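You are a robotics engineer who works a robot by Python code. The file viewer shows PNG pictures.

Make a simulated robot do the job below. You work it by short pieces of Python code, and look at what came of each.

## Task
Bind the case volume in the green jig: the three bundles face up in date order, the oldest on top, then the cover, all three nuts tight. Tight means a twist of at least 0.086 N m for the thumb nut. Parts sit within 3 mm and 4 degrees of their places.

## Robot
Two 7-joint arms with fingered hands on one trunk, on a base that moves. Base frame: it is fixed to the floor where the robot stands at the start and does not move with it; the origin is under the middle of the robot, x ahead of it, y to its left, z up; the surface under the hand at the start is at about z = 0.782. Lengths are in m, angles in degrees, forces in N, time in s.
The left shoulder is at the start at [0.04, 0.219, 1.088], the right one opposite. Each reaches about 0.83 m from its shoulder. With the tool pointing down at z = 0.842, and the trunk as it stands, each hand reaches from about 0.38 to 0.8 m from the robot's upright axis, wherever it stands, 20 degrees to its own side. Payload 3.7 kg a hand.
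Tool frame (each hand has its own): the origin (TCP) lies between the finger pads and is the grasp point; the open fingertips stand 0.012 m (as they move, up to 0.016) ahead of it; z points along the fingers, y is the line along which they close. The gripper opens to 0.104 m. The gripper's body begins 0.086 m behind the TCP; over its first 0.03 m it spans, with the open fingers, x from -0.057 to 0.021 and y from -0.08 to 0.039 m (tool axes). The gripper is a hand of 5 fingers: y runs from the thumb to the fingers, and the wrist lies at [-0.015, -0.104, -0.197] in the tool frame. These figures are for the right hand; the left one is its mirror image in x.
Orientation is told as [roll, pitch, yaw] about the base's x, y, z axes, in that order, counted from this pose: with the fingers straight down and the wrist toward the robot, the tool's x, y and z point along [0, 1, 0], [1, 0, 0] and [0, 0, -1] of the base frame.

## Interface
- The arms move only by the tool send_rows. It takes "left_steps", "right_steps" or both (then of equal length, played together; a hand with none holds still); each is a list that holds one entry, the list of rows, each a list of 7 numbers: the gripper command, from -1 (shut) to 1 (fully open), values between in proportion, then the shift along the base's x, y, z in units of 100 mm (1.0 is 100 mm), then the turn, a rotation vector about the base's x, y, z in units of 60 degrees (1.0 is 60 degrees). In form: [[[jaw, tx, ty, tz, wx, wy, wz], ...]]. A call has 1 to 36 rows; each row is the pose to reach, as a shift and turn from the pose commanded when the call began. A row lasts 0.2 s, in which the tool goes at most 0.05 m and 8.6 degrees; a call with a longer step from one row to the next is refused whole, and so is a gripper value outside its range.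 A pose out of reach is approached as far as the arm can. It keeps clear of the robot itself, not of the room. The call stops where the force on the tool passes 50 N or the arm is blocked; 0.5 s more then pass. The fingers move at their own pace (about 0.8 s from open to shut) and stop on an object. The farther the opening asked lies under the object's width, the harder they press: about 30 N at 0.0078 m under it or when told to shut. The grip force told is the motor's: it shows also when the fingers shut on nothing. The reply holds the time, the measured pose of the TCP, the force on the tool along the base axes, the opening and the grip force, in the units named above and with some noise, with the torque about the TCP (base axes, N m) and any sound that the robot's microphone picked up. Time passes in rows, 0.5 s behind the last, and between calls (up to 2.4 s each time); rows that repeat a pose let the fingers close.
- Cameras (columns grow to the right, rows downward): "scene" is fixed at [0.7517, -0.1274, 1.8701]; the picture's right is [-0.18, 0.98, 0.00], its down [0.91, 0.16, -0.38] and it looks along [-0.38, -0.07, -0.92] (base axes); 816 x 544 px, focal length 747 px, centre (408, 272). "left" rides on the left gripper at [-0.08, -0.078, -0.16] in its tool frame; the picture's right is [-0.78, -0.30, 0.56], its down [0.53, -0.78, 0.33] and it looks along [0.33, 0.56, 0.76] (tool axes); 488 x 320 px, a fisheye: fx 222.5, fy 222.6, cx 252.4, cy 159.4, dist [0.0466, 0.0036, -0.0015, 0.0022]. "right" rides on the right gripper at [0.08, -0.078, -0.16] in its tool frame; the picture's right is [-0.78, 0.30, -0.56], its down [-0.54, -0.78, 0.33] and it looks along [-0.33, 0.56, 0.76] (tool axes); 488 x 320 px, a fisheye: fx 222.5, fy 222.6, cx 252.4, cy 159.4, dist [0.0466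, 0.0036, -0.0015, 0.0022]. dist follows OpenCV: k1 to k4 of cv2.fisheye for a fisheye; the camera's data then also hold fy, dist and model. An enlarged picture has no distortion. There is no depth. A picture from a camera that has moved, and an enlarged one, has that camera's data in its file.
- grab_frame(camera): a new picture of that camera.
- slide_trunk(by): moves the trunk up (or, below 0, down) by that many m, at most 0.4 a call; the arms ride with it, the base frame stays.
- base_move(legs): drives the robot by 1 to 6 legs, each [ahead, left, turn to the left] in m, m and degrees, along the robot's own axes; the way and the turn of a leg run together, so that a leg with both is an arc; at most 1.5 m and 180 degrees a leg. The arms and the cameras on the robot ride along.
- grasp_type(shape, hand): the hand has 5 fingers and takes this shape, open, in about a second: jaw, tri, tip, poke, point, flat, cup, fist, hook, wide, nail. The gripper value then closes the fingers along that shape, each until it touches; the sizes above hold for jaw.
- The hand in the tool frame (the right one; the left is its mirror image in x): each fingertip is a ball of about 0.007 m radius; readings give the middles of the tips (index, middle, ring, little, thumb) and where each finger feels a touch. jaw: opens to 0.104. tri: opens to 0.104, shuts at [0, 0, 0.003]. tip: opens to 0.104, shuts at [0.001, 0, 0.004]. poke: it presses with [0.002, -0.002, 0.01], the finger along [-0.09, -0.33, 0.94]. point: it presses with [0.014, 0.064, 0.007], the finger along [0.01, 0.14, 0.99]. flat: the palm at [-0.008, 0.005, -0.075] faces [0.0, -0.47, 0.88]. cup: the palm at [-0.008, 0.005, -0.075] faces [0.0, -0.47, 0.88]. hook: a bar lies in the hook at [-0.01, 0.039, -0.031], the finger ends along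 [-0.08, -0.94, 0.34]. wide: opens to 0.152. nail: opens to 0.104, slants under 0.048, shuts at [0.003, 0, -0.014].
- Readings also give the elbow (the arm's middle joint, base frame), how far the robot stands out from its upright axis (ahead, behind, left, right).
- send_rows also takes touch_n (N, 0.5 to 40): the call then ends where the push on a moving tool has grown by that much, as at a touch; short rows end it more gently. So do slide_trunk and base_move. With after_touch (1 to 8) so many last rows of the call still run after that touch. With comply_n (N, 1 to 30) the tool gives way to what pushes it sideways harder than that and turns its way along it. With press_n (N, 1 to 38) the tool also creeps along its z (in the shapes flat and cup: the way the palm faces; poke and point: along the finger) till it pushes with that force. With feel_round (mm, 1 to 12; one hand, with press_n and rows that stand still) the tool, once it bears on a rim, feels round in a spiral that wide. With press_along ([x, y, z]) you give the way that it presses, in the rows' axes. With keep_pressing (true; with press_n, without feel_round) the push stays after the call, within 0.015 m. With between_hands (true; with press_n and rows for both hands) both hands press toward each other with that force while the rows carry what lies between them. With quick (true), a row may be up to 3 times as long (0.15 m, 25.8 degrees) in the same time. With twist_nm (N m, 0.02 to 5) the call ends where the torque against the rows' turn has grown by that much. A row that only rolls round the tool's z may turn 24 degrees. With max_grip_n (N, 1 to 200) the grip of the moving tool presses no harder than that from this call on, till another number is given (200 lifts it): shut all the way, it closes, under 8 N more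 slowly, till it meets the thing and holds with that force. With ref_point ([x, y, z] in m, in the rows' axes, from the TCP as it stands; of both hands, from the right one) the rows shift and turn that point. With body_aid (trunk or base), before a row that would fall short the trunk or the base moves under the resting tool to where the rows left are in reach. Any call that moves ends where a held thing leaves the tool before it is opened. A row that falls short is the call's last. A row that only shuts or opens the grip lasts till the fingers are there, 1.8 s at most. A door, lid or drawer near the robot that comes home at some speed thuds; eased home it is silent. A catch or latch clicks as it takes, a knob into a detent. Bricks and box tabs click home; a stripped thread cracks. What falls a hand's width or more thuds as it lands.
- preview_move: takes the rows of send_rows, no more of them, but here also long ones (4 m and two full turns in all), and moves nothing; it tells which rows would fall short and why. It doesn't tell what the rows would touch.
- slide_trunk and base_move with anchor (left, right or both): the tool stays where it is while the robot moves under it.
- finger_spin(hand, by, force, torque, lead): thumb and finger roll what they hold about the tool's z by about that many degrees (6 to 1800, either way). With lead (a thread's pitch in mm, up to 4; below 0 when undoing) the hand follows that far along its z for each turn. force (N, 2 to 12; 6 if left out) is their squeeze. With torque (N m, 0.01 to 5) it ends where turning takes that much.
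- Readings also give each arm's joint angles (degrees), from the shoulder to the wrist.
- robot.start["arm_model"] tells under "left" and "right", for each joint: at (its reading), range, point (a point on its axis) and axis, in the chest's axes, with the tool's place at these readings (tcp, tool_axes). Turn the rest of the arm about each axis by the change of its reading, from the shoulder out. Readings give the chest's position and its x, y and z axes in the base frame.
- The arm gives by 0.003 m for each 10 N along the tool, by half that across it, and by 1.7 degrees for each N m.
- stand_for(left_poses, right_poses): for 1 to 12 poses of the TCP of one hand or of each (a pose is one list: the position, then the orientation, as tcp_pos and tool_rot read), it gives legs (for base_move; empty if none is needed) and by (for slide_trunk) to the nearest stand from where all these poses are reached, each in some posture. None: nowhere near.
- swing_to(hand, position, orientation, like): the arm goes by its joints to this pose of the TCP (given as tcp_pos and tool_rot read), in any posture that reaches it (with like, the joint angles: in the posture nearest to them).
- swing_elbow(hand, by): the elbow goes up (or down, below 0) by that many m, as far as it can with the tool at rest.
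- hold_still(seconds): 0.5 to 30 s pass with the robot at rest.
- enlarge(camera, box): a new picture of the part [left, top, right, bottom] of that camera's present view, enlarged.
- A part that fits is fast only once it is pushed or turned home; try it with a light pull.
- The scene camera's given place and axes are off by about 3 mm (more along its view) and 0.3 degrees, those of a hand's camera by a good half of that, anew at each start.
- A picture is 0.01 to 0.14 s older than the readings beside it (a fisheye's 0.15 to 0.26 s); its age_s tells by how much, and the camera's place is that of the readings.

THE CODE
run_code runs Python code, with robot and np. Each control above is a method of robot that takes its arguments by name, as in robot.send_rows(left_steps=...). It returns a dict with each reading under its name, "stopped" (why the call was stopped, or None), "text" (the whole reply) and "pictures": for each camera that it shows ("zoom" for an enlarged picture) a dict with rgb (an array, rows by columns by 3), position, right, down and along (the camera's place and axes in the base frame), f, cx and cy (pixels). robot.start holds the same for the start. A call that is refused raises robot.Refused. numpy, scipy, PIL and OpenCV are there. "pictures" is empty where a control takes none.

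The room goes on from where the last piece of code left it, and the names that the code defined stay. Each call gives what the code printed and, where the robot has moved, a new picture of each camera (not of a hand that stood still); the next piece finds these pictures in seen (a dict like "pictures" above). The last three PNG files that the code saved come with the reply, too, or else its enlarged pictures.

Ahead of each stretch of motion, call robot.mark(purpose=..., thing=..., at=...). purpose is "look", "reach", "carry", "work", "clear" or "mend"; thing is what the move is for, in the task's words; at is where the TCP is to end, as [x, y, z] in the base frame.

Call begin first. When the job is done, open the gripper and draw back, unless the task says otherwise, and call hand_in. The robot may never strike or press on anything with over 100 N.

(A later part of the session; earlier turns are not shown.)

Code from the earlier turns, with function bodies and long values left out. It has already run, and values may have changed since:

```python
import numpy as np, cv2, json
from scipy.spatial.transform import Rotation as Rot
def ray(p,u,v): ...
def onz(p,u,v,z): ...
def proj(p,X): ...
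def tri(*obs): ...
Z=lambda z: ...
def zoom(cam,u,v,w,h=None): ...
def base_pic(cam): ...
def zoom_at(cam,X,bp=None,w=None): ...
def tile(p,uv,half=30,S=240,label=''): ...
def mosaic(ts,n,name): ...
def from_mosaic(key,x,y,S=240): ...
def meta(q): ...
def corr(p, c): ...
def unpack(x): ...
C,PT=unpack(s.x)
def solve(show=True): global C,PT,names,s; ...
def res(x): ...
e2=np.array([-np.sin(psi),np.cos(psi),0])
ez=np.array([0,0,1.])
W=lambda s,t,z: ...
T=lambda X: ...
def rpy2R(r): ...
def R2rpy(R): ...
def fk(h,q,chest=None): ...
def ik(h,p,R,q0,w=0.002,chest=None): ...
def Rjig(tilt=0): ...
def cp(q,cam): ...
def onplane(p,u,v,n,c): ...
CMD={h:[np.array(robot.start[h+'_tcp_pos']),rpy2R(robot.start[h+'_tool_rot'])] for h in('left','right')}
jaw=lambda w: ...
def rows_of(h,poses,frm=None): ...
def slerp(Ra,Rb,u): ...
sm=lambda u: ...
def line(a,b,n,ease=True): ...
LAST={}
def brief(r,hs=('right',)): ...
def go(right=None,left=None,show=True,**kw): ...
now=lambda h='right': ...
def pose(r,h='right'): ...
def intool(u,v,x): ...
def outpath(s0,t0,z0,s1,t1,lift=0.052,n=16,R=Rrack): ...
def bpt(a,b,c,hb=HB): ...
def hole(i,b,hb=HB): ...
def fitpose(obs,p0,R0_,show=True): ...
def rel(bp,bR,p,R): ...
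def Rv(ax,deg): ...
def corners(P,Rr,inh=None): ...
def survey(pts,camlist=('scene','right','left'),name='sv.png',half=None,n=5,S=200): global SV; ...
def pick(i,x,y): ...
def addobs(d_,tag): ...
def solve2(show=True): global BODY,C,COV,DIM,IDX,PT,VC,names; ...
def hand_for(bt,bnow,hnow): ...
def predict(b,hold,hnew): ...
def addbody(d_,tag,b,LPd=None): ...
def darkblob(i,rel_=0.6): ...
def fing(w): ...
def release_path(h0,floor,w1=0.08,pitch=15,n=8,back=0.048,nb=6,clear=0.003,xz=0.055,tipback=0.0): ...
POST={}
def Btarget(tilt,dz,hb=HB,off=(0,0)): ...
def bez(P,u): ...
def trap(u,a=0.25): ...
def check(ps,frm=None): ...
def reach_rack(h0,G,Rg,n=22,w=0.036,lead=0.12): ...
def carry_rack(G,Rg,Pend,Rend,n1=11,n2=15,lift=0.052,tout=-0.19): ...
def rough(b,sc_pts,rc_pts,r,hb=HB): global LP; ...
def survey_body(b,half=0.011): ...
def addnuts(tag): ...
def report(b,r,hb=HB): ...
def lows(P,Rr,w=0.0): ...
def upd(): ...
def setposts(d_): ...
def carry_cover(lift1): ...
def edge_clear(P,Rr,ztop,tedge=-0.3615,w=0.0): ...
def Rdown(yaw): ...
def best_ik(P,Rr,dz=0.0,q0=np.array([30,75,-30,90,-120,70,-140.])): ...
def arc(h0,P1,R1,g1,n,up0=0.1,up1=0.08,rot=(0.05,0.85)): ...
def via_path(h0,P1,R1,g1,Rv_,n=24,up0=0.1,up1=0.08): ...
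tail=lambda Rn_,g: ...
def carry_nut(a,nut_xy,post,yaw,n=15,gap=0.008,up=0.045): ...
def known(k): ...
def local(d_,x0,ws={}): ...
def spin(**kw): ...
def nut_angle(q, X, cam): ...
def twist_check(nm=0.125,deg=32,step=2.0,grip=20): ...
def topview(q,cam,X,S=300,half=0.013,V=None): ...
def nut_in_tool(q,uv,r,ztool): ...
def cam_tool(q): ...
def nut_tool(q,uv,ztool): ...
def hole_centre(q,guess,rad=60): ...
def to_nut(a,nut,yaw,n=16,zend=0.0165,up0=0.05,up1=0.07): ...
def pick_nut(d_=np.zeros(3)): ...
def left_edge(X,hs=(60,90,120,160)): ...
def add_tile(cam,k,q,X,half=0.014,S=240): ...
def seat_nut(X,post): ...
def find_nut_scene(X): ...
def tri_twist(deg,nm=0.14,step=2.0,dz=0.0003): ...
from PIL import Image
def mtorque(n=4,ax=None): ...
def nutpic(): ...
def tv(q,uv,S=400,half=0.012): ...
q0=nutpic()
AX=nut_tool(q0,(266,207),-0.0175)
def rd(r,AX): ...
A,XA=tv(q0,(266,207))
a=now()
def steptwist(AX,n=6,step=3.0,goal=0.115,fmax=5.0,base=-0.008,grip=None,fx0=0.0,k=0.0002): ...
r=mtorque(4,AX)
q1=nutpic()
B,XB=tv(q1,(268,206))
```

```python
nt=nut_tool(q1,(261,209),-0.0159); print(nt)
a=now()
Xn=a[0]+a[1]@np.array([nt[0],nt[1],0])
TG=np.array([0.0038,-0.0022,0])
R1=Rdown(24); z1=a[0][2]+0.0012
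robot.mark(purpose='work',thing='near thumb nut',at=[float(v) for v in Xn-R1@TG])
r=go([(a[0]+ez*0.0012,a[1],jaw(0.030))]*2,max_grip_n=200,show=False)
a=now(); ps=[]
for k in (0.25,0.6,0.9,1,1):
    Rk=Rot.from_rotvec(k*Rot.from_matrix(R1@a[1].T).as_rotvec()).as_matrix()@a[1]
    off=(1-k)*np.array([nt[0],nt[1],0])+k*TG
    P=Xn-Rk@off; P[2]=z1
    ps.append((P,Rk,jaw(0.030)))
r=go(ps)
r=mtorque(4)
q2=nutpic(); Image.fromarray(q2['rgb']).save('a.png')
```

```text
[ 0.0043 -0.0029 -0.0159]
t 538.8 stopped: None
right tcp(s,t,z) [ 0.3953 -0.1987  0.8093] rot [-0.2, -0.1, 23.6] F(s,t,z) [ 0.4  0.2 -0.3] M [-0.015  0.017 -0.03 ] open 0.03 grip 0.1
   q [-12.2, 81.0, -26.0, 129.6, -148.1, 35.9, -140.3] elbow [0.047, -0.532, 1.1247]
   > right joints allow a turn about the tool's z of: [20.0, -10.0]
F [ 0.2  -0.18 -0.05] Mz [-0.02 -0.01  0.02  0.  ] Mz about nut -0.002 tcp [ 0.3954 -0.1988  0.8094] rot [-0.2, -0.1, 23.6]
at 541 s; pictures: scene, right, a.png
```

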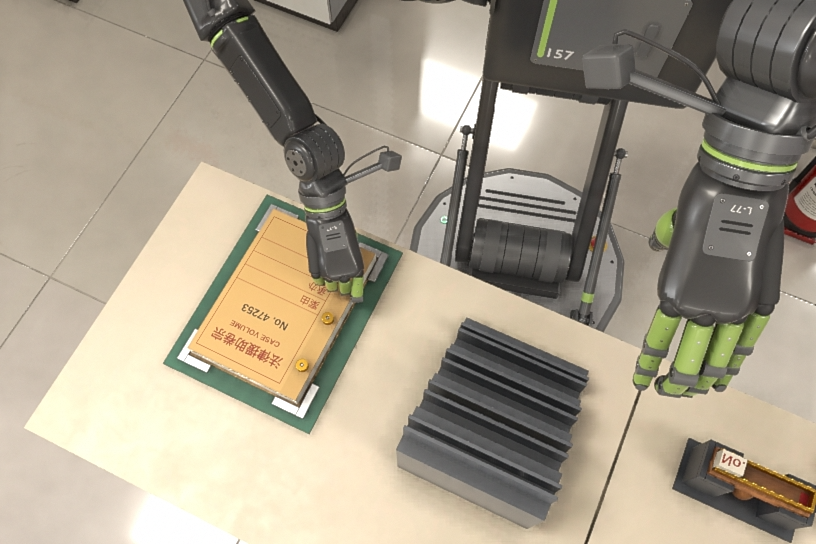

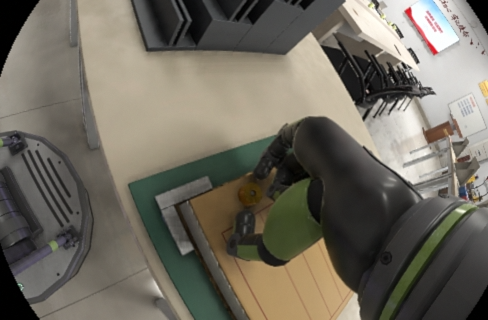

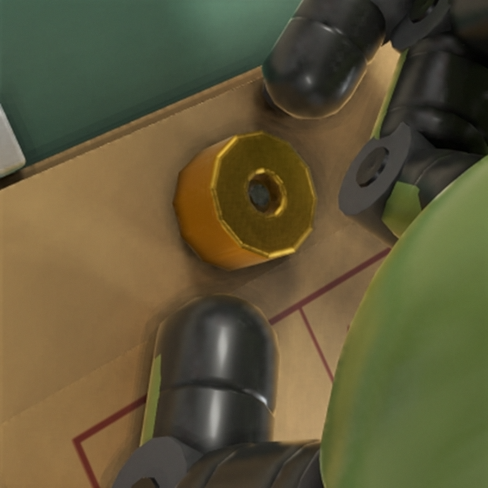

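```python
nt=nut_tool(q2,(266,193),-0.0156); print(nt)
a=now()
d=a[1]@np.array([nt[0]-0.0040,nt[1]+0.002,0]); print(d)
P=a[0]+d-ez*0.0003
r=go([(P,a[1],jaw(0.030))]+[(P,a[1],-1.0)]*4,max_grip_n=18); print(r['right_fingertips'])
q0=nutpic()
AX=np.array([0.0042,-0.002,-0.016])
steptwist(AX,n=4,goal=0.135,base=-0.004)
r=mtorque(4,AX); print(r['right_mean force'],r['right_touch'],r['right_joint angles'])
q1=nutpic()
A,XA=tv(q0,(268,203)); B,XB=tv(q1,(268,203))
Image.fromarray(np.hstack([A,B])).resize((1400,700),Image.BICUBIC).save('a.png')
Image.fromarray(np.hstack([q0['rgb'],q1['rgb']])).save('b.png')
```

```text
[ 0.0042 -0.0002 -0.0156]
[ 0.0016  0.0009 -0.    ]
t 542.9 stopped: None
right tcp(s,t,z) [ 0.3941 -0.195   0.8088] rot [0.0, -0.3, 23.8] F(s,t,z) [-2.7  1.3  1.6] M [ 0.037 -0.021  0.12 ] open 0.0111 grip 18.1
   q [-11.6, 80.4, -26.2, 129.4, -147.6, 36.2, -141.1] elbow [0.045, -0.5324, 1.1228]
   > left_mean force: [-0.1, 0.08, 0.09]
   > right_mean force: [-1.22, -0.32, 0.55]
   > right_touch: [[0.001, 0.0082, -0.0085], -, -, -, [0.0028, -0.0099, -0.0119]]
   > right joints allow a turn about the tool's z of: [20.0, -10.0]
[[0.0033, 0.0133, -0.0135], [-0.0077, -0.0042, -0.0559], [-0.0247, -0.0057, -0.0633], [-0.0359, -0.0076, -0.0684], [0.0008, -0.0142, -0.0151]]
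0 yaw 21.0 M 0.111 0.117 Ftool [ 2.4 -1.8 -0.7] [ 2.5 -2.9 -0.9] grip 18.2 tcp [ 0.3958 -0.1961  0.8085] [0.0026, 0.012, -0.0133] [0.0008, -0.0142, -0.0151] [[0.002, 0.0077, -0.0087], None, None, None, [0.0034, -0.0093, -0.0119]] None
1 yaw 17.6 M 0.096 0.137 Ftool [ 2.8 -3.3 -0.4] [ 0.  -1.8 -0.1] grip 18.4 tcp [ 0.396  -0.1966  0.8087] [0.0026, 0.012, -0.0133] [0.0008, -0.0142, -0.0151] [[0.0019, 0.0077, -0.0085], None, None, None, [0.0031, -0.0098, -0.0123]] None
2 yaw 14.6 M 0.06 0.09 Ftool [ 1.7 -1.7 -0.2] [ 0.2 -3.5 -1.2] grip 17.8 tcp [ 0.3973 -0.1991  0.8091] [0.0026, 0.012, -0.0133] [0.0032, -0.0152, -0.015] [[0.0052, 0.0071, -0.0085], None, None, None, [0.0037, -0.0111, -0.0117]] None
3 yaw 11.8 M 0.114 0.1 Ftool [-1.5 -4.   0.1] [-2.5 -4.4 -1.6] grip 17.9 tcp [ 0.3972 -0.199   0.8091] [0.0026, 0.012, -0.0133] [0.0019, -0.0149, -0.015] [[0.0046, 0.0064, -0.0087], None, None, None, [0.0037, -0.0115, -0.012]] None
F [-2.72 -3.72  1.1 ] Mz [0.07 0.1  0.12 0.09] Mz about nut 0.074 tcp [ 0.3972 -0.1991  0.8091] rot [0.1, -0.2, 11.8]
[-3.61, -2.83, 1.27] [[0.0047, 0.0069, -0.0086], None, None, None, [0.0034, -0.0112, -0.0125]] [-14.9, 75.9, -22.5, 132.2, -157.1, 46.4, -127.3]
at 549 s; pictures: scene, right, a.png, b.png
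```

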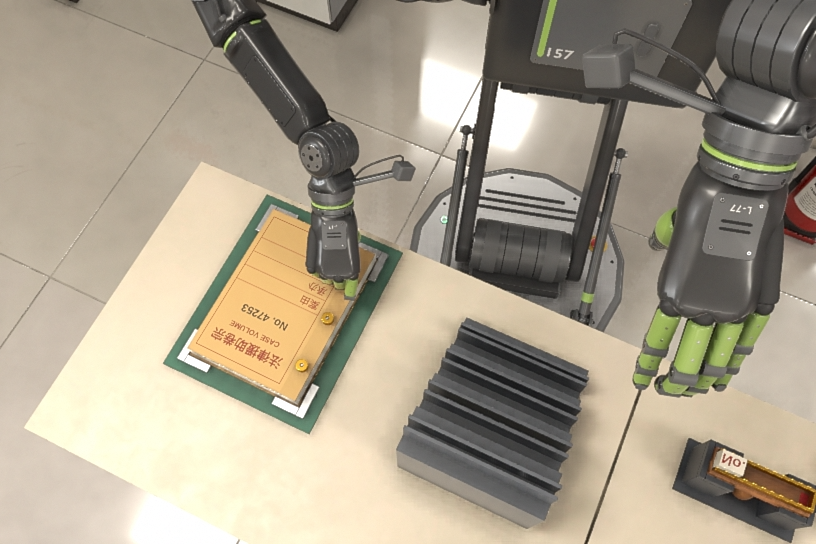

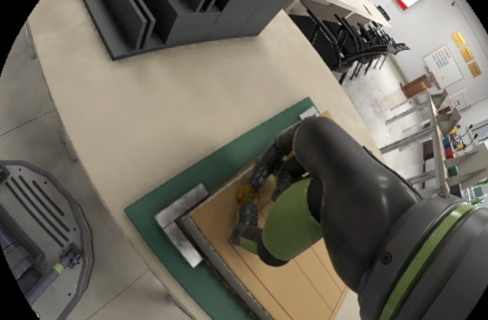

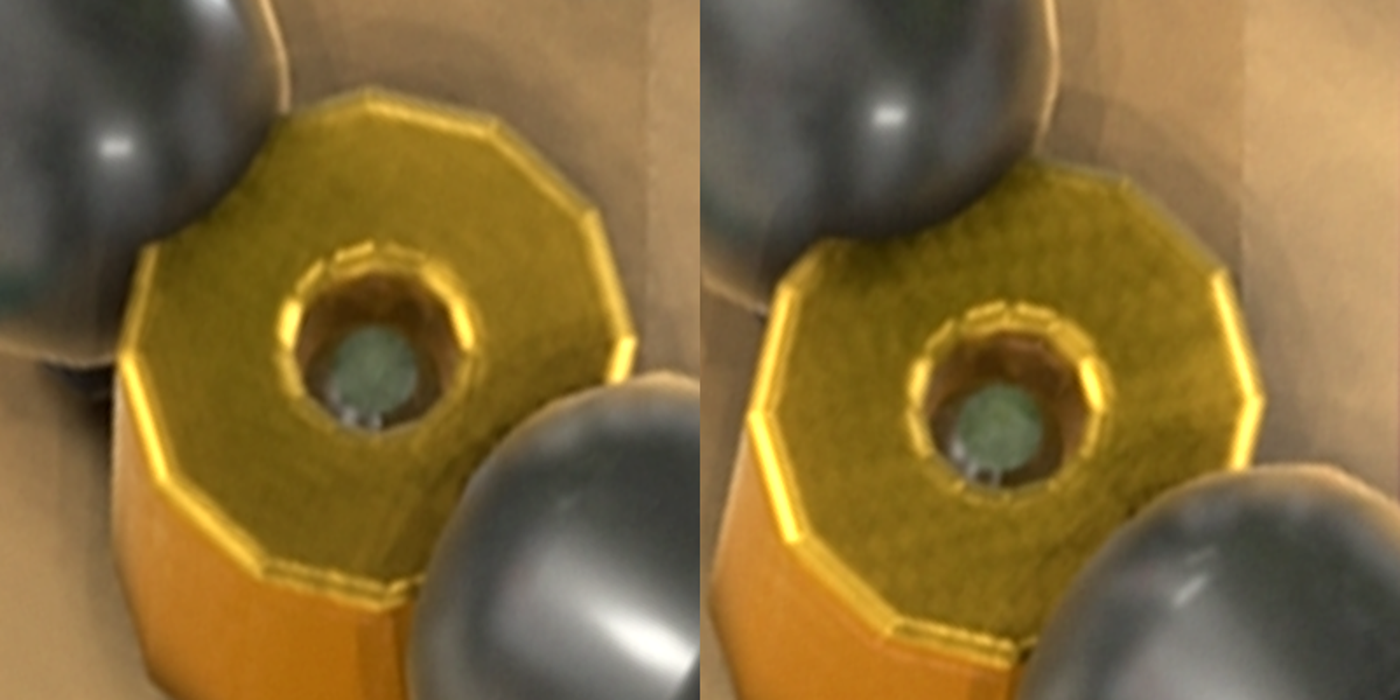

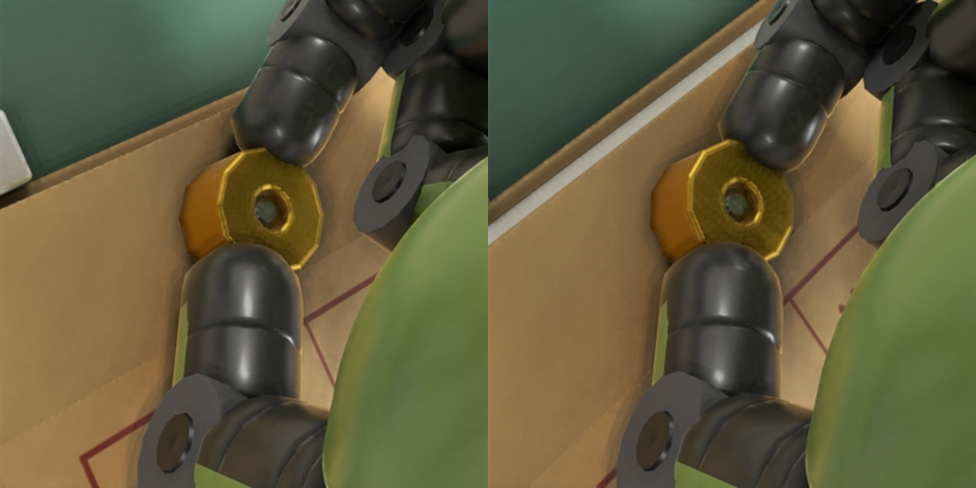

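```python
a=now()
TG=np.array([0.0040,-0.002,0])
def tcp_for(X,yaw,z):
    R=Rdown(yaw); P=X-R@TG; P[2]=z; return P,R
for k in (1,2):
    X=PT[k]
    for y0 in (35,25,15,5,-5):
        ps=[(a[0]+ez*0.02,a[1],0.)]
        P,R=tcp_for(X,y0,0.83); ps.append((P,R,0.))
        for dy in (0,-10,-20):
            P,R=tcp_for(X,y0+dy,0.809); ps.append((P,R,0.))
        t=robot.preview_move(right_steps=[rows_of('right',ps)])['text'].split('\n')
        print(k,y0,[l[:200] for l in t if not l.startswith('right fingertips')])
ims=[]
for k in (1,2):
    X=PT[k].copy(); X[2]=0.825
    q=zoom_at('scene',X); ims.append(topview(q,'scene',X,S=450,half=0.014))
Image.fromarray(np.hstack(ims)).save('a.png')
```

```text
Traceback (most recent call last):
  File "code142", line 6, in <module>
    X=PT[k]
      ~~^^^
KeyError: 1
at 549 s; pictures: none, as the robot has not moved
```

```python
print(PT,POST)
def post(k): return W(*[(0.393,-0.1962),(0.473,-0.1962),(0.553,-0.1961)][k],0.825)
for k in (1,2):
    X=post(k)
    for y0 in (35,25,15,5,-5):
        ps=[(a[0]+ez*0.02,a[1],0.)]
        P,R=tcp_for(X,y0,0.83); ps.append((P,R,0.))
        for dy in (0,-10,-20):
            P,R=tcp_for(X,y0+dy,0.809); ps.append((P,R,0.))
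        t=robot.preview_move(right_steps=[rows_of('right',ps)])['text'].split('\n')
        print(k,y0,[l[:200] for l in t if not l.startswith('right fingertips')])
ims=[]
for k in (1,2):
    X=post(k)
    q=zoom_at('scene',X); ims.append(topview(q,'scene',X,S=450,half=0.014))
Image.fromarray(np.hstack(ims)).save('a.png')
```

```text
{'bbFL': array([ 0.5387, -0.327 ,  0.788 ]), 'bbFR': array([ 0.491 , -0.5083,  0.788 ]), 'bbNL': array([ 0.2849, -0.2597,  0.788 ]), 'bbNR': array([ 0.2369, -0.4408,  0.788 ]), 'bluL': array([0.6118, 0.0235, 1.1798]), 'bluR': array([ 0.5653, -0.1524,  1.1799]), 'covL': array([0.4289, 0.0718, 1.0447]), 'covR': array([ 0.3823, -0.1041,  1.0447]), 'n0': array([ 0.6317, -0.4943,  0.7905]), 'n1': array([ 0.6605, -0.3739,  0.7905]), 'n2': array([ 0.6395, -0.2459,  0.7905]), 'p0': array([ 0.3298, -0.2901,  0.8235]), 'p1': array([ 0.4072, -0.3104,  0.8235]), 'p2': array([ 0.4846, -0.3308,  0.8235]), 'pinkL': array([0.4917, 0.0551, 1.0899]), 'pinkR': array([ 0.4453, -0.1207,  1.0899]), 'yelL': array([0.5517, 0.0392, 1.1349]), 'yelR': array([ 0.5053, -0.1365,  1.1349])} {'p0': array([ 0.3307, -0.2912,  0.8235]), 'p1': array([ 0.4081, -0.3118,  0.8235]), 'p2': array([ 0.4855, -0.3321,  0.8235])}
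1 35 ['right hand would fall short: row 2 (row 2: joint 7 at its end (1 is at the shoulder); short by 0.007 m and 2.0 degrees; another posture of the arm reaches the last pose; with body_aid the robot looks ']
1 25 ['every row is in reach']
1 15 ['every row is in reach']
1 5 ['every row is in reach']
1 -5 ['every row is in reach']
2 35 ['right hand would fall short: row 2, 3, 4 (row 2: joint 7 at its end (1 is at the shoulder); short by 0.036 m and 5.0 degrees; another posture of the arm reaches the last pose; with body_aid the robot ']
2 25 ['every row is in reach']
2 15 ['every row is in reach']
2 5 ['every row is in reach']
2 -5 ['every row is in reach']
at 549 s; pictures: scene, a.png
```

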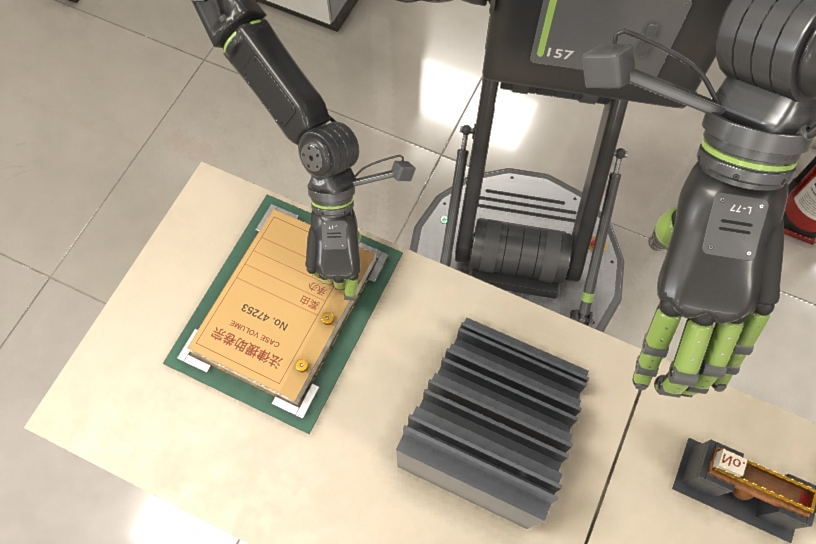

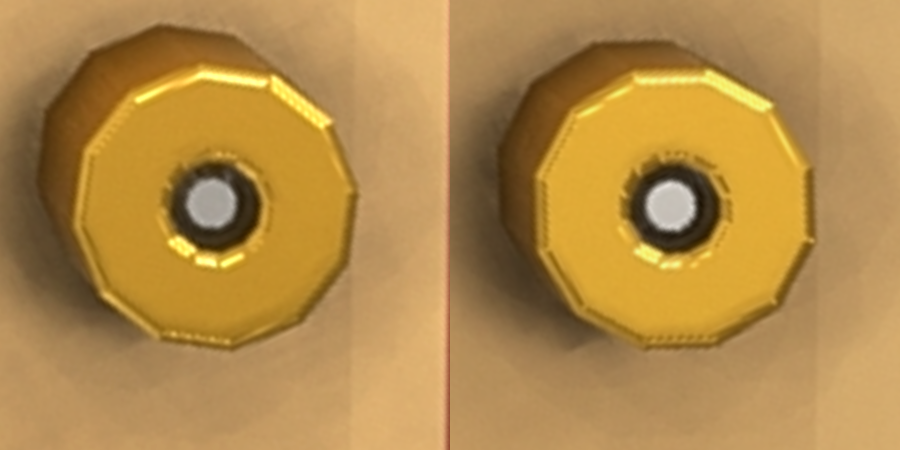

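```python
def hop(X,yaw,zend=0.8090,ztop=0.830,op=0.030):
    a=now(); P1,R1=tcp_for(X,yaw,zend)
    ps=[(a[0]+ez*0.001,a[1],jaw(op))]*2
    rv=Rot.from_matrix(R1@a[1].T).as_rotvec()
    for k,z in((0,0.817),(0.03,0.826),(0.2,ztop),(0.5,ztop+0.001),(0.8,ztop),(0.97,0.826),(1,0.818),(1,0.812),(1,zend),(1,zend)):
        P=a[0]+(P1-a[0])*k; P[2]=z
        ps.append((P,Rot.from_rotvec(rv*k).as_matrix()@a[1],jaw(op)))
    return ps,P1
X1=W(0.473+0.00106-0.0012,-0.1962+0.00056-0.0005,0.825)
ps,P1=hop(X1,-1.0)
print(robot.preview_move(right_steps=[rows_of('right',ps)])['text'])
robot.mark(purpose='reach',thing='middle thumb nut',at=[float(v) for v in P1])
r=go(ps,max_grip_n=200); print(r['right_fingertips'])
r=mtorque(4)
q2=nutpic(); Image.fromarray(q2['rgb']).save('a.png')
```

```text
every row is in reach
right fingertips at the last pose, as now bent (base frame): [[0.42, -0.315, 0.823], [0.405, -0.326, 0.869], [0.404, -0.343, 0.876], [0.402, -0.355, 0.88], [0.393, -0.316, 0.825]]
t 551.6 stopped: None
right tcp(s,t,z) [ 0.475  -0.2035  0.8101] rot [-0.3, 0.1, -1.3] F(s,t,z) [-0.  -0.3 -0.1] M [-0.034  0.012 -0.01 ] open 0.03 grip 0.0
   q [2.7, 63.4, -25.7, 121.3, -151.5, 59.7, -131.4] elbow [0.063, -0.4962, 1.0414]
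   > right joints allow a turn about the tool's z of: [320.0, -30.0]
[[0.0018, 0.0233, -0.0139], [-0.0075, -0.0036, -0.0485], [-0.0248, -0.0072, -0.0545], [-0.036, -0.008, -0.0623], [0.0025, -0.023, -0.015]]
F [0.02 0.13 0.38] Mz [0.   0.03 0.   0.  ] Mz about nut 0.008 tcp [ 0.4749 -0.2035  0.8103] rot [-0.5, 0.0, -1.3]
at 554 s; pictures: scene, right, a.png
```

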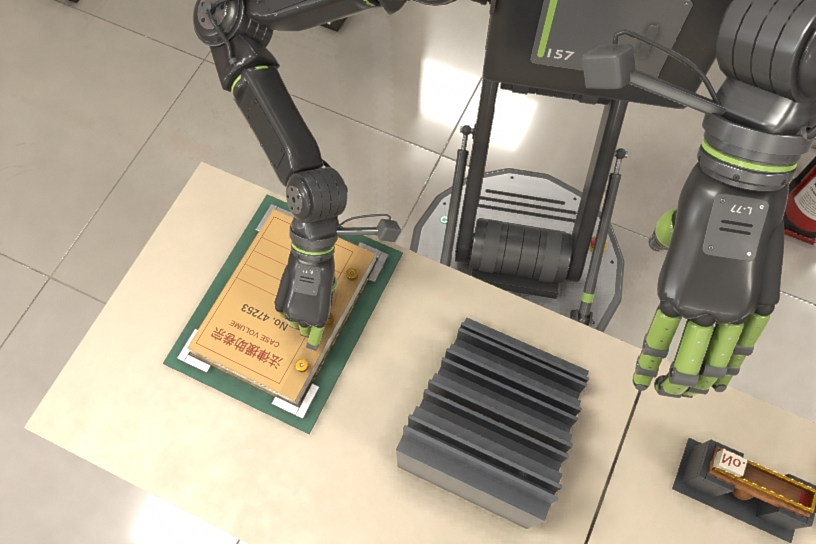

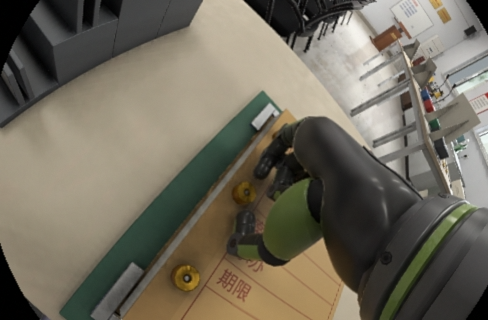

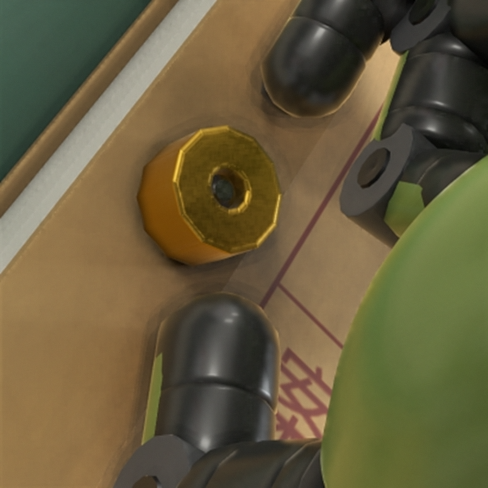

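```python
nt=nut_tool(q2,(229,189),-0.0148); print(nt)
a=now()
d=a[1]@np.array([nt[0]-0.0042,nt[1]+0.0018,0]); print(d)
P=a[0]+d-ez*0.0011
robot.mark(purpose='work',thing='middle thumb nut',at=[float(v) for v in P])
r=go([(P,a[1],jaw(0.030))]*2+[(P,a[1],-1.0)]*4,max_grip_n=18); print(r['right_fingertips'])
q0=nutpic()
AX=np.array([0.0042,-0.002,-0.016])
print('closed M',rd(r,AX))
steptwist(AX,n=3,goal=0.115,base=0.0,step=2.5)
r=mtorque(4,AX); print(r['right_mean force'],r['right_touch'],r['right_joint angles'])
q1=nutpic()
A,XA=tv(q0,(268,203)); B,XB=tv(q1,(268,203))
Image.fromarray(np.hstack([A,B])).resize((1400,700),Image.BICUBIC).save('a.png')
Image.fromarray(np.hstack([q0['rgb'],q1['rgb']])).save('b.png')
```

```text
[ 0.0093 -0.0023 -0.0148]
[-0.0004  0.0051 -0.    ]
t 556.4 stopped: None
right tcp(s,t,z) [ 0.473  -0.1992  0.81  ] rot [-0.3, 0.0, -1.2] F(s,t,z) [ 0.1 -0.2  1.4] M [0.014 0.024 0.06 ] open 0.0105 grip 18.2
   q [3.0, 62.7, -26.2, 121.6, -152.2, 60.3, -131.2] elbow [0.0676, -0.4972, 1.0336]
   > left_mean force: [-0.1, 0.0, 0.13]
   > right_mean force: [0.72, -0.65, 0.49]
   > right_touch: [[0.0009, 0.008, -0.0097], -, -, -, [-0.0002, -0.009, -0.0114]]
   > right joints allow a turn about the tool's z of: [320.0, -30.0]
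[[0.0032, 0.0133, -0.013], [-0.0074, -0.0029, -0.0576], [-0.0251, -0.0066, -0.0646], [-0.0358, -0.0062, -0.0695], [0.0009, -0.0147, -0.0161]]
closed M (np.float64(0.060050496330019625), array([-0.2052,  0.1042, -1.3989]))
0 yaw -3.5 M 0.113 0.102 Ftool [ 0.   0.6 -1.9] [-0.7  0.8 -0.8] grip 18.6 tcp [ 0.473  -0.1995  0.81  ] [0.0032, 0.0133, -0.013] [0.0009, -0.0147, -0.0161] [[0.0009, 0.0073, -0.0087], None, None, None, [0.0012, -0.0089, -0.0113]] None
1 yaw -6.2 M 0.087 0.118 Ftool [-0.2  1.8 -0.5] [-0.3 -0.4 -1.1] grip 17.9 tcp [ 0.4729 -0.1995  0.81  ] [0.0032, 0.0133, -0.013] [0.0009, -0.0147, -0.0161] [[0.0006, 0.0082, -0.0082], None, None, None, [0.0009, -0.0093, -0.0107]] None
2 yaw -8.6 M 0.084 0.111 Ftool [-1.7 -0.7 -1.2] [-0.7  0.5 -2. ] grip 17.9 tcp [ 0.4727 -0.1998  0.8099] [0.0032, 0.0133, -0.013] [0.0021, -0.0143, -0.0158] [[0.0017, 0.0083, -0.0086], None, None, None, [0.0017, -0.0093, -0.0116]] None
F [ 1.25 -1.4   0.85] Mz [0.07 0.11 0.1  0.09] Mz about nut 0.094 tcp [ 0.4727 -0.1998  0.8099] rot [0.0, 0.2, -8.6]
[0.13, -1.22, 0.87] [[0.0027, 0.008, -0.009], None, None, None, [0.0007, -0.0098, -0.0106]] [2.4, 58.8, -24.6, 122.3, -156.6, 67.0, -125.7]
at 561 s; pictures: scene, right, a.png, b.png
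```

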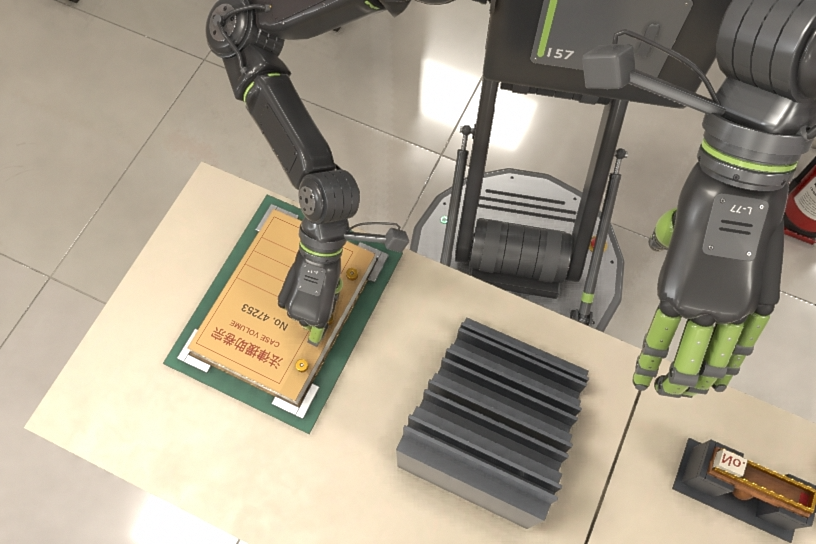

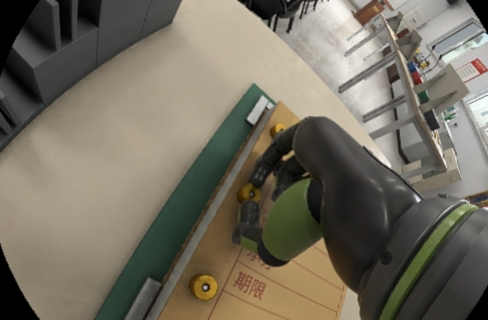

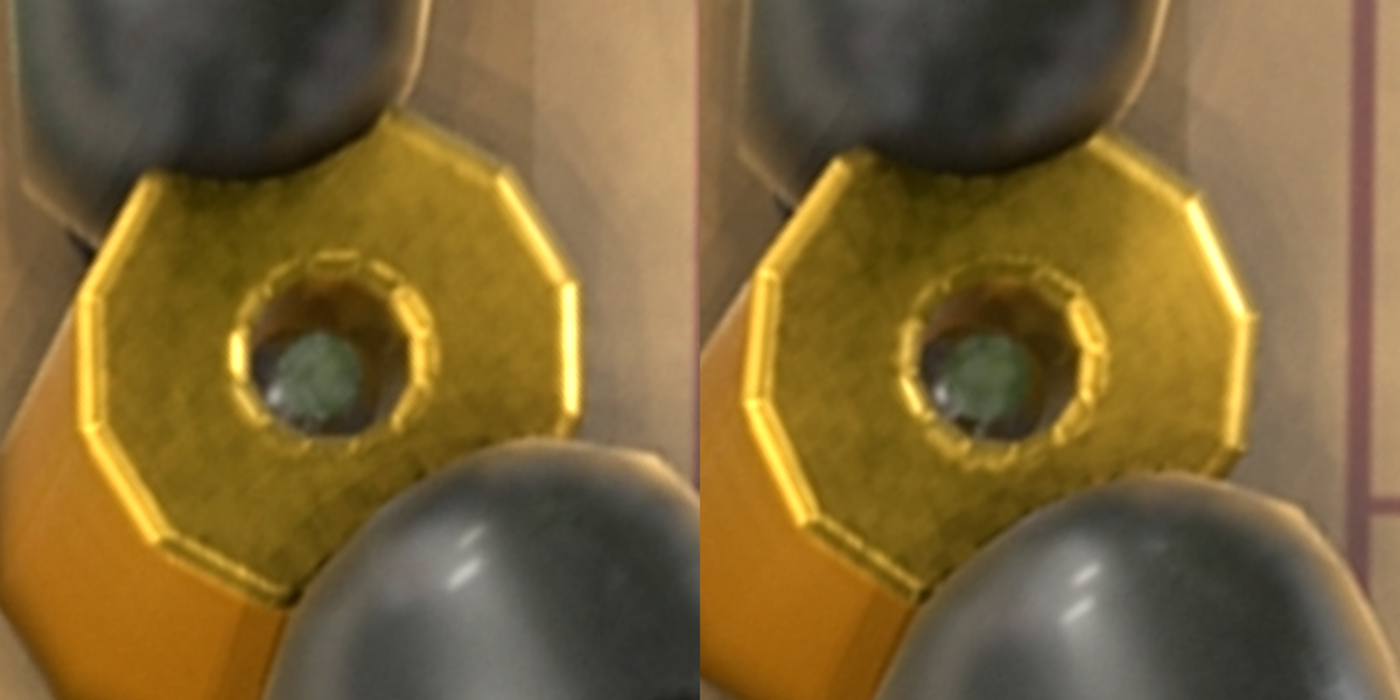

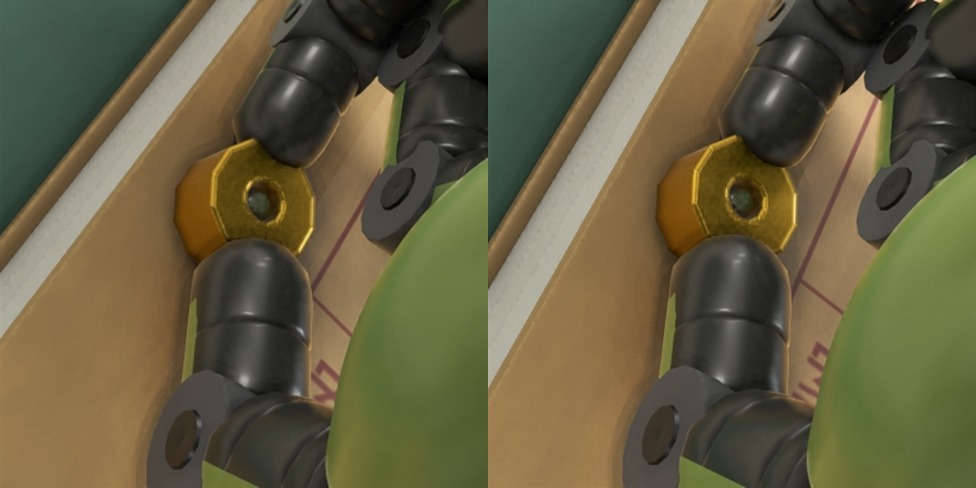

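```python
Z,_=tv(q2,(229,189)); A,_=tv(q0,(265,201)); B,_=tv(q1,(258,200))
Image.fromarray(np.hstack([Z,A,B])).resize((1500,500),Image.BICUBIC).save('a.png')
r=mtorque(4,AX)
```

```text
F [ 0.91 -1.78  1.45] Mz [0.08 0.13 0.09 0.12] Mz about nut 0.104 tcp [ 0.4737 -0.2     0.8084] rot [0.0, 0.3, -8.6]
at 563 s; pictures: scene, a.png
```

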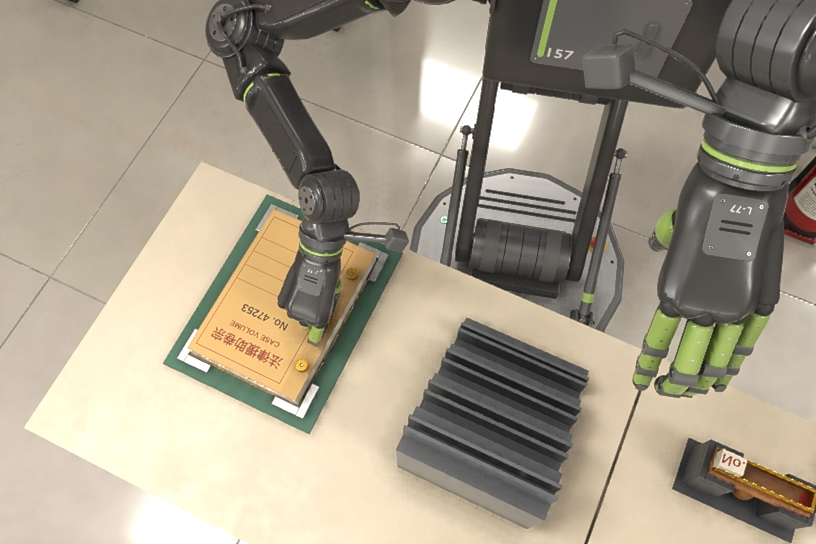

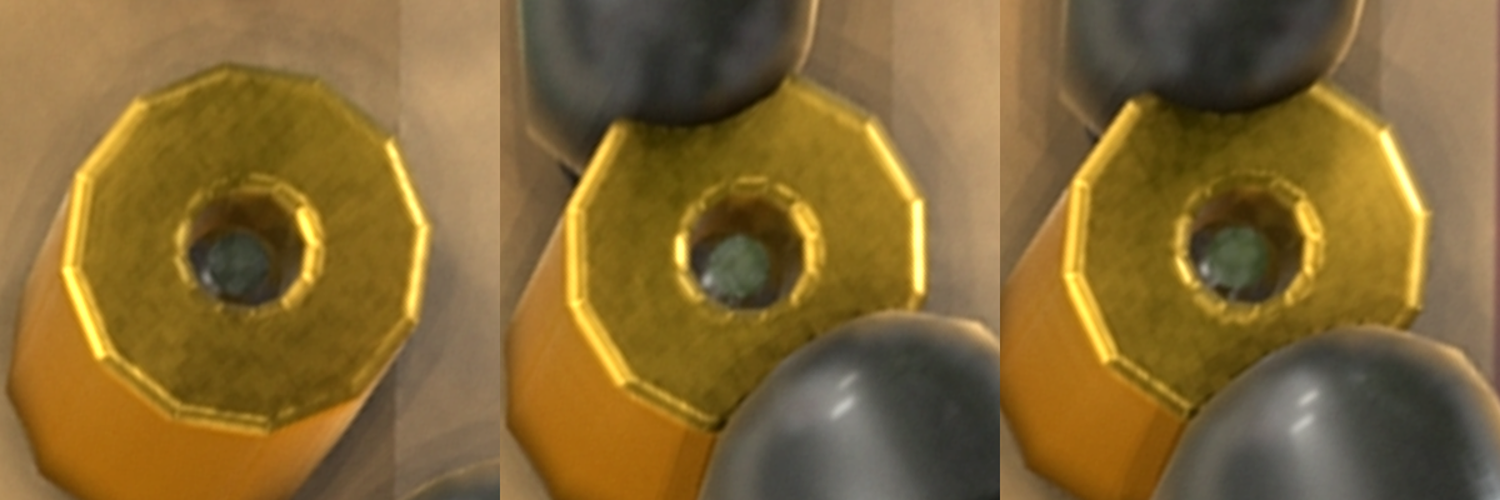

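```python
AX=nut_tool(q1,(258,200),-0.0155); print(AX)
steptwist(AX,n=4,goal=0.13,base=0.003,step=6.0,fx0=-1.2)
r=mtorque(4,AX); print(r['right_mean force'],r['right_touch'],r['right_joint angles'])
q3=nutpic()
C_,_=tv(q3,(260,200))
Image.fromarray(np.hstack([B,C_])).resize((1400,700),Image.BICUBIC).save('a.png')
Image.fromarray(np.hstack([q1['rgb'],q3['rgb']])).save('b.png')
```

```text
[ 0.005  -0.0017 -0.0155]
0 yaw -14.8 M 0.114 0.109 Ftool [-1.9  2.2 -3.7] [-2.9  1.5 -3.3] grip 17.7 tcp [ 0.4734 -0.2001  0.8082] [0.0033, 0.0122, -0.0128] [0.0028, -0.0143, -0.0146] [[0.0005, 0.0081, -0.0095], None, None, None, [0.0015, -0.0094, -0.0114]] None
1 yaw -20.8 M 0.145 0.131 Ftool [-2.   2.4 -0.7] [-2.5  1.7 -0.8] grip 18.3 tcp [ 0.4731 -0.1998  0.8083] [0.0033, 0.0122, -0.0128] [0.0028, -0.0143, -0.0146] [[0.0015, 0.0083, -0.0093], None, None, None, [0.0017, -0.0087, -0.0109]] None
F [ 2.02 -2.57  0.55] Mz [0.12 0.11 0.11 0.08] Mz about nut 0.112 tcp [ 0.4731 -0.1996  0.8083] rot [0.0, -0.1, -20.8]
[1.44, -2.41, 0.49] [[0.0007, 0.0079, -0.0098], None, None, None, [0.0025, -0.0095, -0.011]] [3.5, 53.3, -25.0, 123.4, -164.1, 77.9, -116.2]
at 567 s; pictures: scene, right, a.png, b.png
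```

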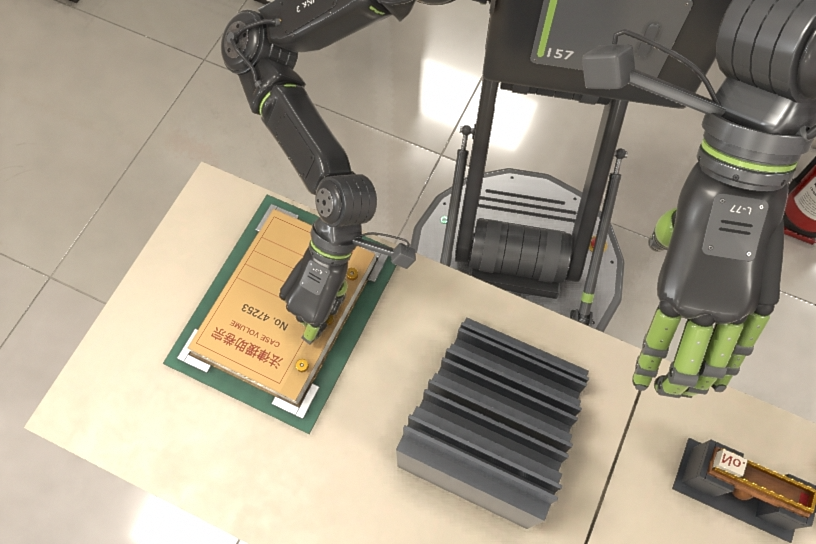

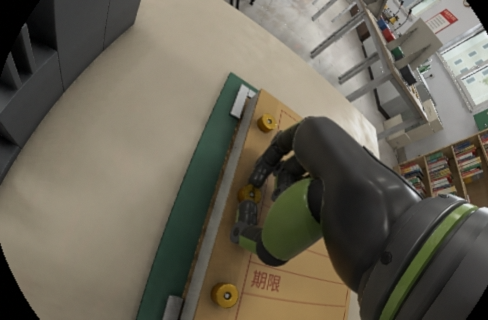

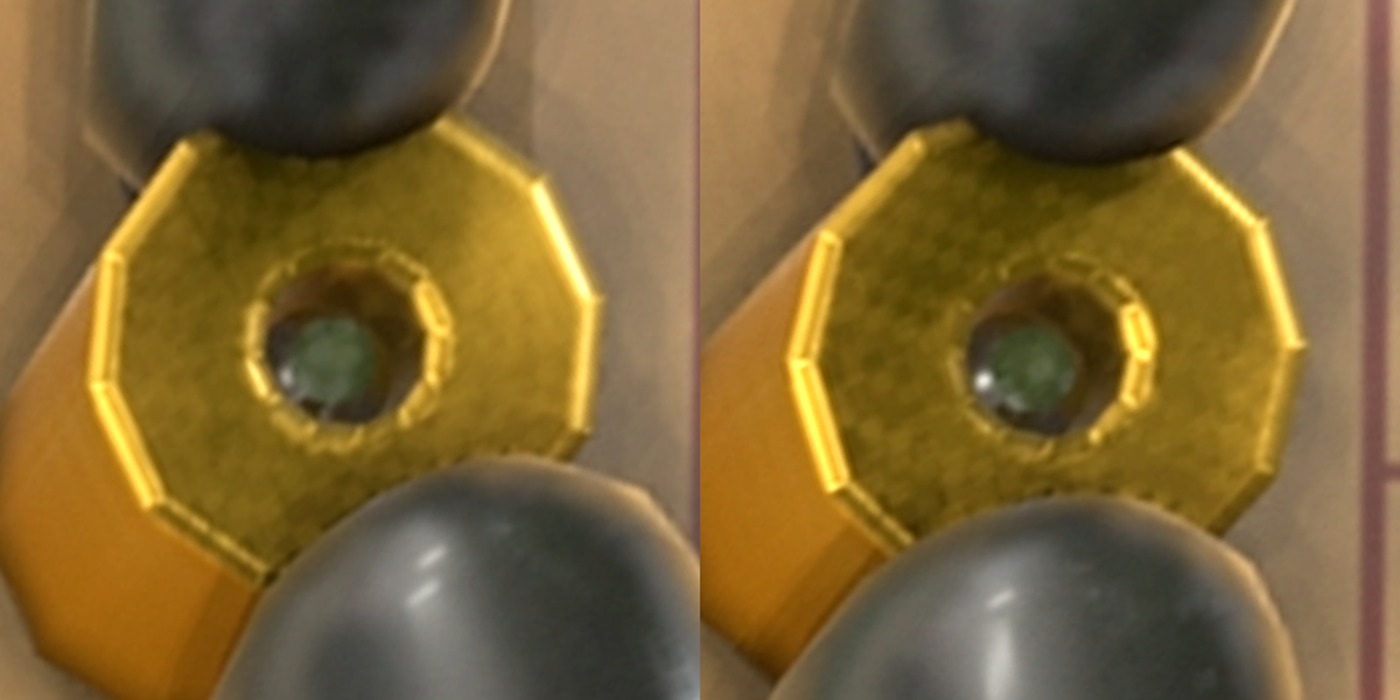

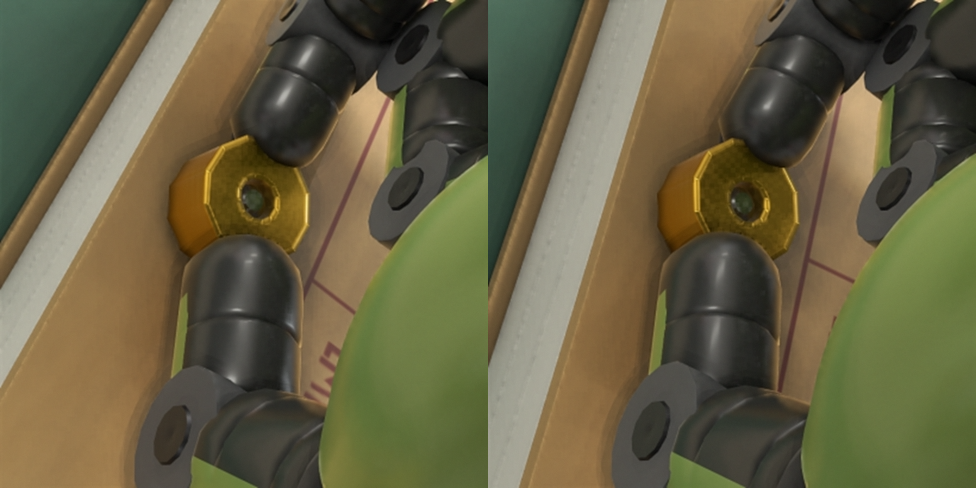

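```python
X2=W(0.553+0.00106-0.0025,-0.1961-0.0001+0.0005,0.825)
# the loaded command lies a little off the free pose: use the pose as read
a=now(); Pm,Rm=pose(LAST['r']); print(T(a[0]),T(Pm))
ps,P1=hop(X2,10.0,zend=0.8088)
print(robot.preview_move(right_steps=[rows_of('right',ps)])['text'])
rows=np.array(rows_of('right',ps)); print(np.round(np.linalg.norm(np.diff(rows[:,4:],axis=0),axis=1)*60,1))
```

```text
[ 0.4726 -0.1949  0.8079] [ 0.4731 -0.1996  0.8083]
every row is in reach
right fingertips at the last pose, as now bent (base frame): [[0.496, -0.332, 0.822], [0.483, -0.346, 0.867], [0.485, -0.363, 0.875], [0.485, -0.375, 0.88], [0.47, -0.337, 0.824]]
[0.  0.  0.9 5.2 9.1 9.2 5.2 0.9 0.  0.  0. ]
at 567 s; pictures: scene
```

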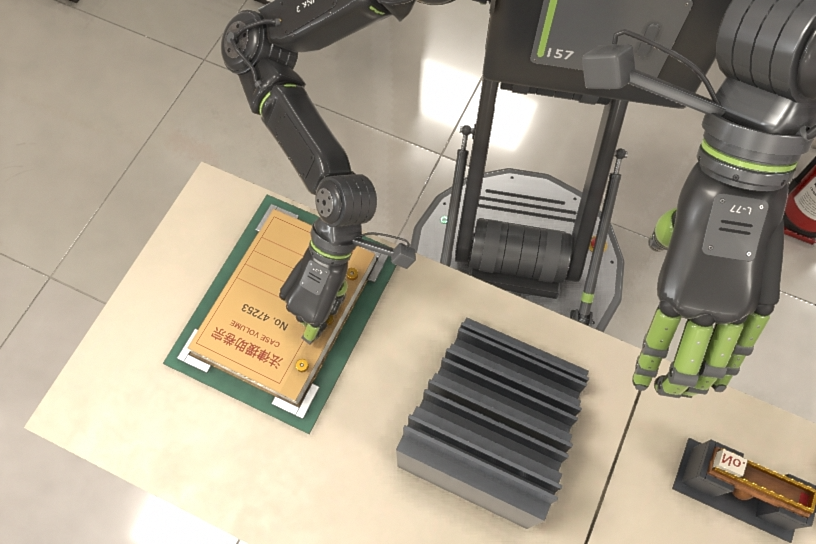

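```python
CMD['right'][0]=Pm+e2*0.0011
def hop(X,yaw,zend=0.8090,ztop=0.830,op=0.030):
    a=now(); P1,R1=tcp_for(X,yaw,zend)
    ps=[(a[0]+ez*0.001,a[1],jaw(op))]*2
    rv=Rot.from_matrix(R1@a[1].T).as_rotvec()
    for k,kr,z in((0,0,0.817),(0.03,0.1,0.826),(0.2,0.28,ztop),(0.5,0.5,ztop+0.001),(0.8,0.72,ztop),(0.97,0.9,0.826),(1,1,0.818),(1,1,0.812),(1,1,zend),(1,1,zend)):
        P=a[0]+(P1-a[0])*k; P[2]=z
        ps.append((P,Rot.from_rotvec(rv*kr).as_matrix()@a[1],jaw(op)))
    return ps,P1
X2=W(0.5519,-0.195,0.825)
ps,P1=hop(X2,10.0,zend=0.8088)
print(robot.preview_move(right_steps=[rows_of('right',ps)])['text'])
robot.mark(purpose='reach',thing='far thumb nut',at=[float(v) for v in P1])
r=go(ps,max_grip_n=200); print(r['right_fingertips'])
r=mtorque(4)
q2=nutpic(); Image.fromarray(q2['rgb']).save('a.png')
ims=[]
for k in (0,1):
    X=post(k)
    q=zoom_at('right',X); ims.append(topview(q,'right',X,S=450,half=0.014) if q is not None else np.zeros((450,450,3),np.uint8))
    q=zoom_at('scene',X); ims.append(topview(q,'scene',X,S=450,half=0.014))
Image.fromarray(np.vstack([np.hstack(ims[:2]),np.hstack(ims[2:])])).save('b.png')
```

```text
every row is in reach
right fingertips at the last pose, as now bent (base frame): [[0.497, -0.328, 0.822], [0.484, -0.342, 0.867], [0.486, -0.358, 0.874], [0.486, -0.371, 0.879], [0.471, -0.333, 0.824]]
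t 569.9 stopped: None
right tcp(s,t,z) [ 0.5554 -0.1983  0.8067] rot [-0.2, 0.2, 9.5] F(s,t,z) [ 0.   0.3 -0.2] M [ 0.007  0.012 -0.05 ] open 0.0301 grip 0.0
   q [19.2, 57.4, -31.5, 102.4, -135.1, 53.9, -158.0] elbow [0.1163, -0.4805, 1.0227]
   > right joints allow a turn about the tool's z of: [340.0, -10.0]
[[0.0022, 0.0227, -0.0138], [-0.009, -0.004, -0.0472], [-0.0252, -0.0067, -0.0556], [-0.0362, -0.0075, -0.0625], [0.0021, -0.0227, -0.0144]]
F [0.21 0.08 0.03] Mz [-0.05  0.05 -0.02  0.  ] Mz about nut -0.005 tcp [ 0.5553 -0.1982  0.8068] rot [-0.2, 0.2, 9.5]
at 572 s; pictures: scene, right, a.png, b.png
```

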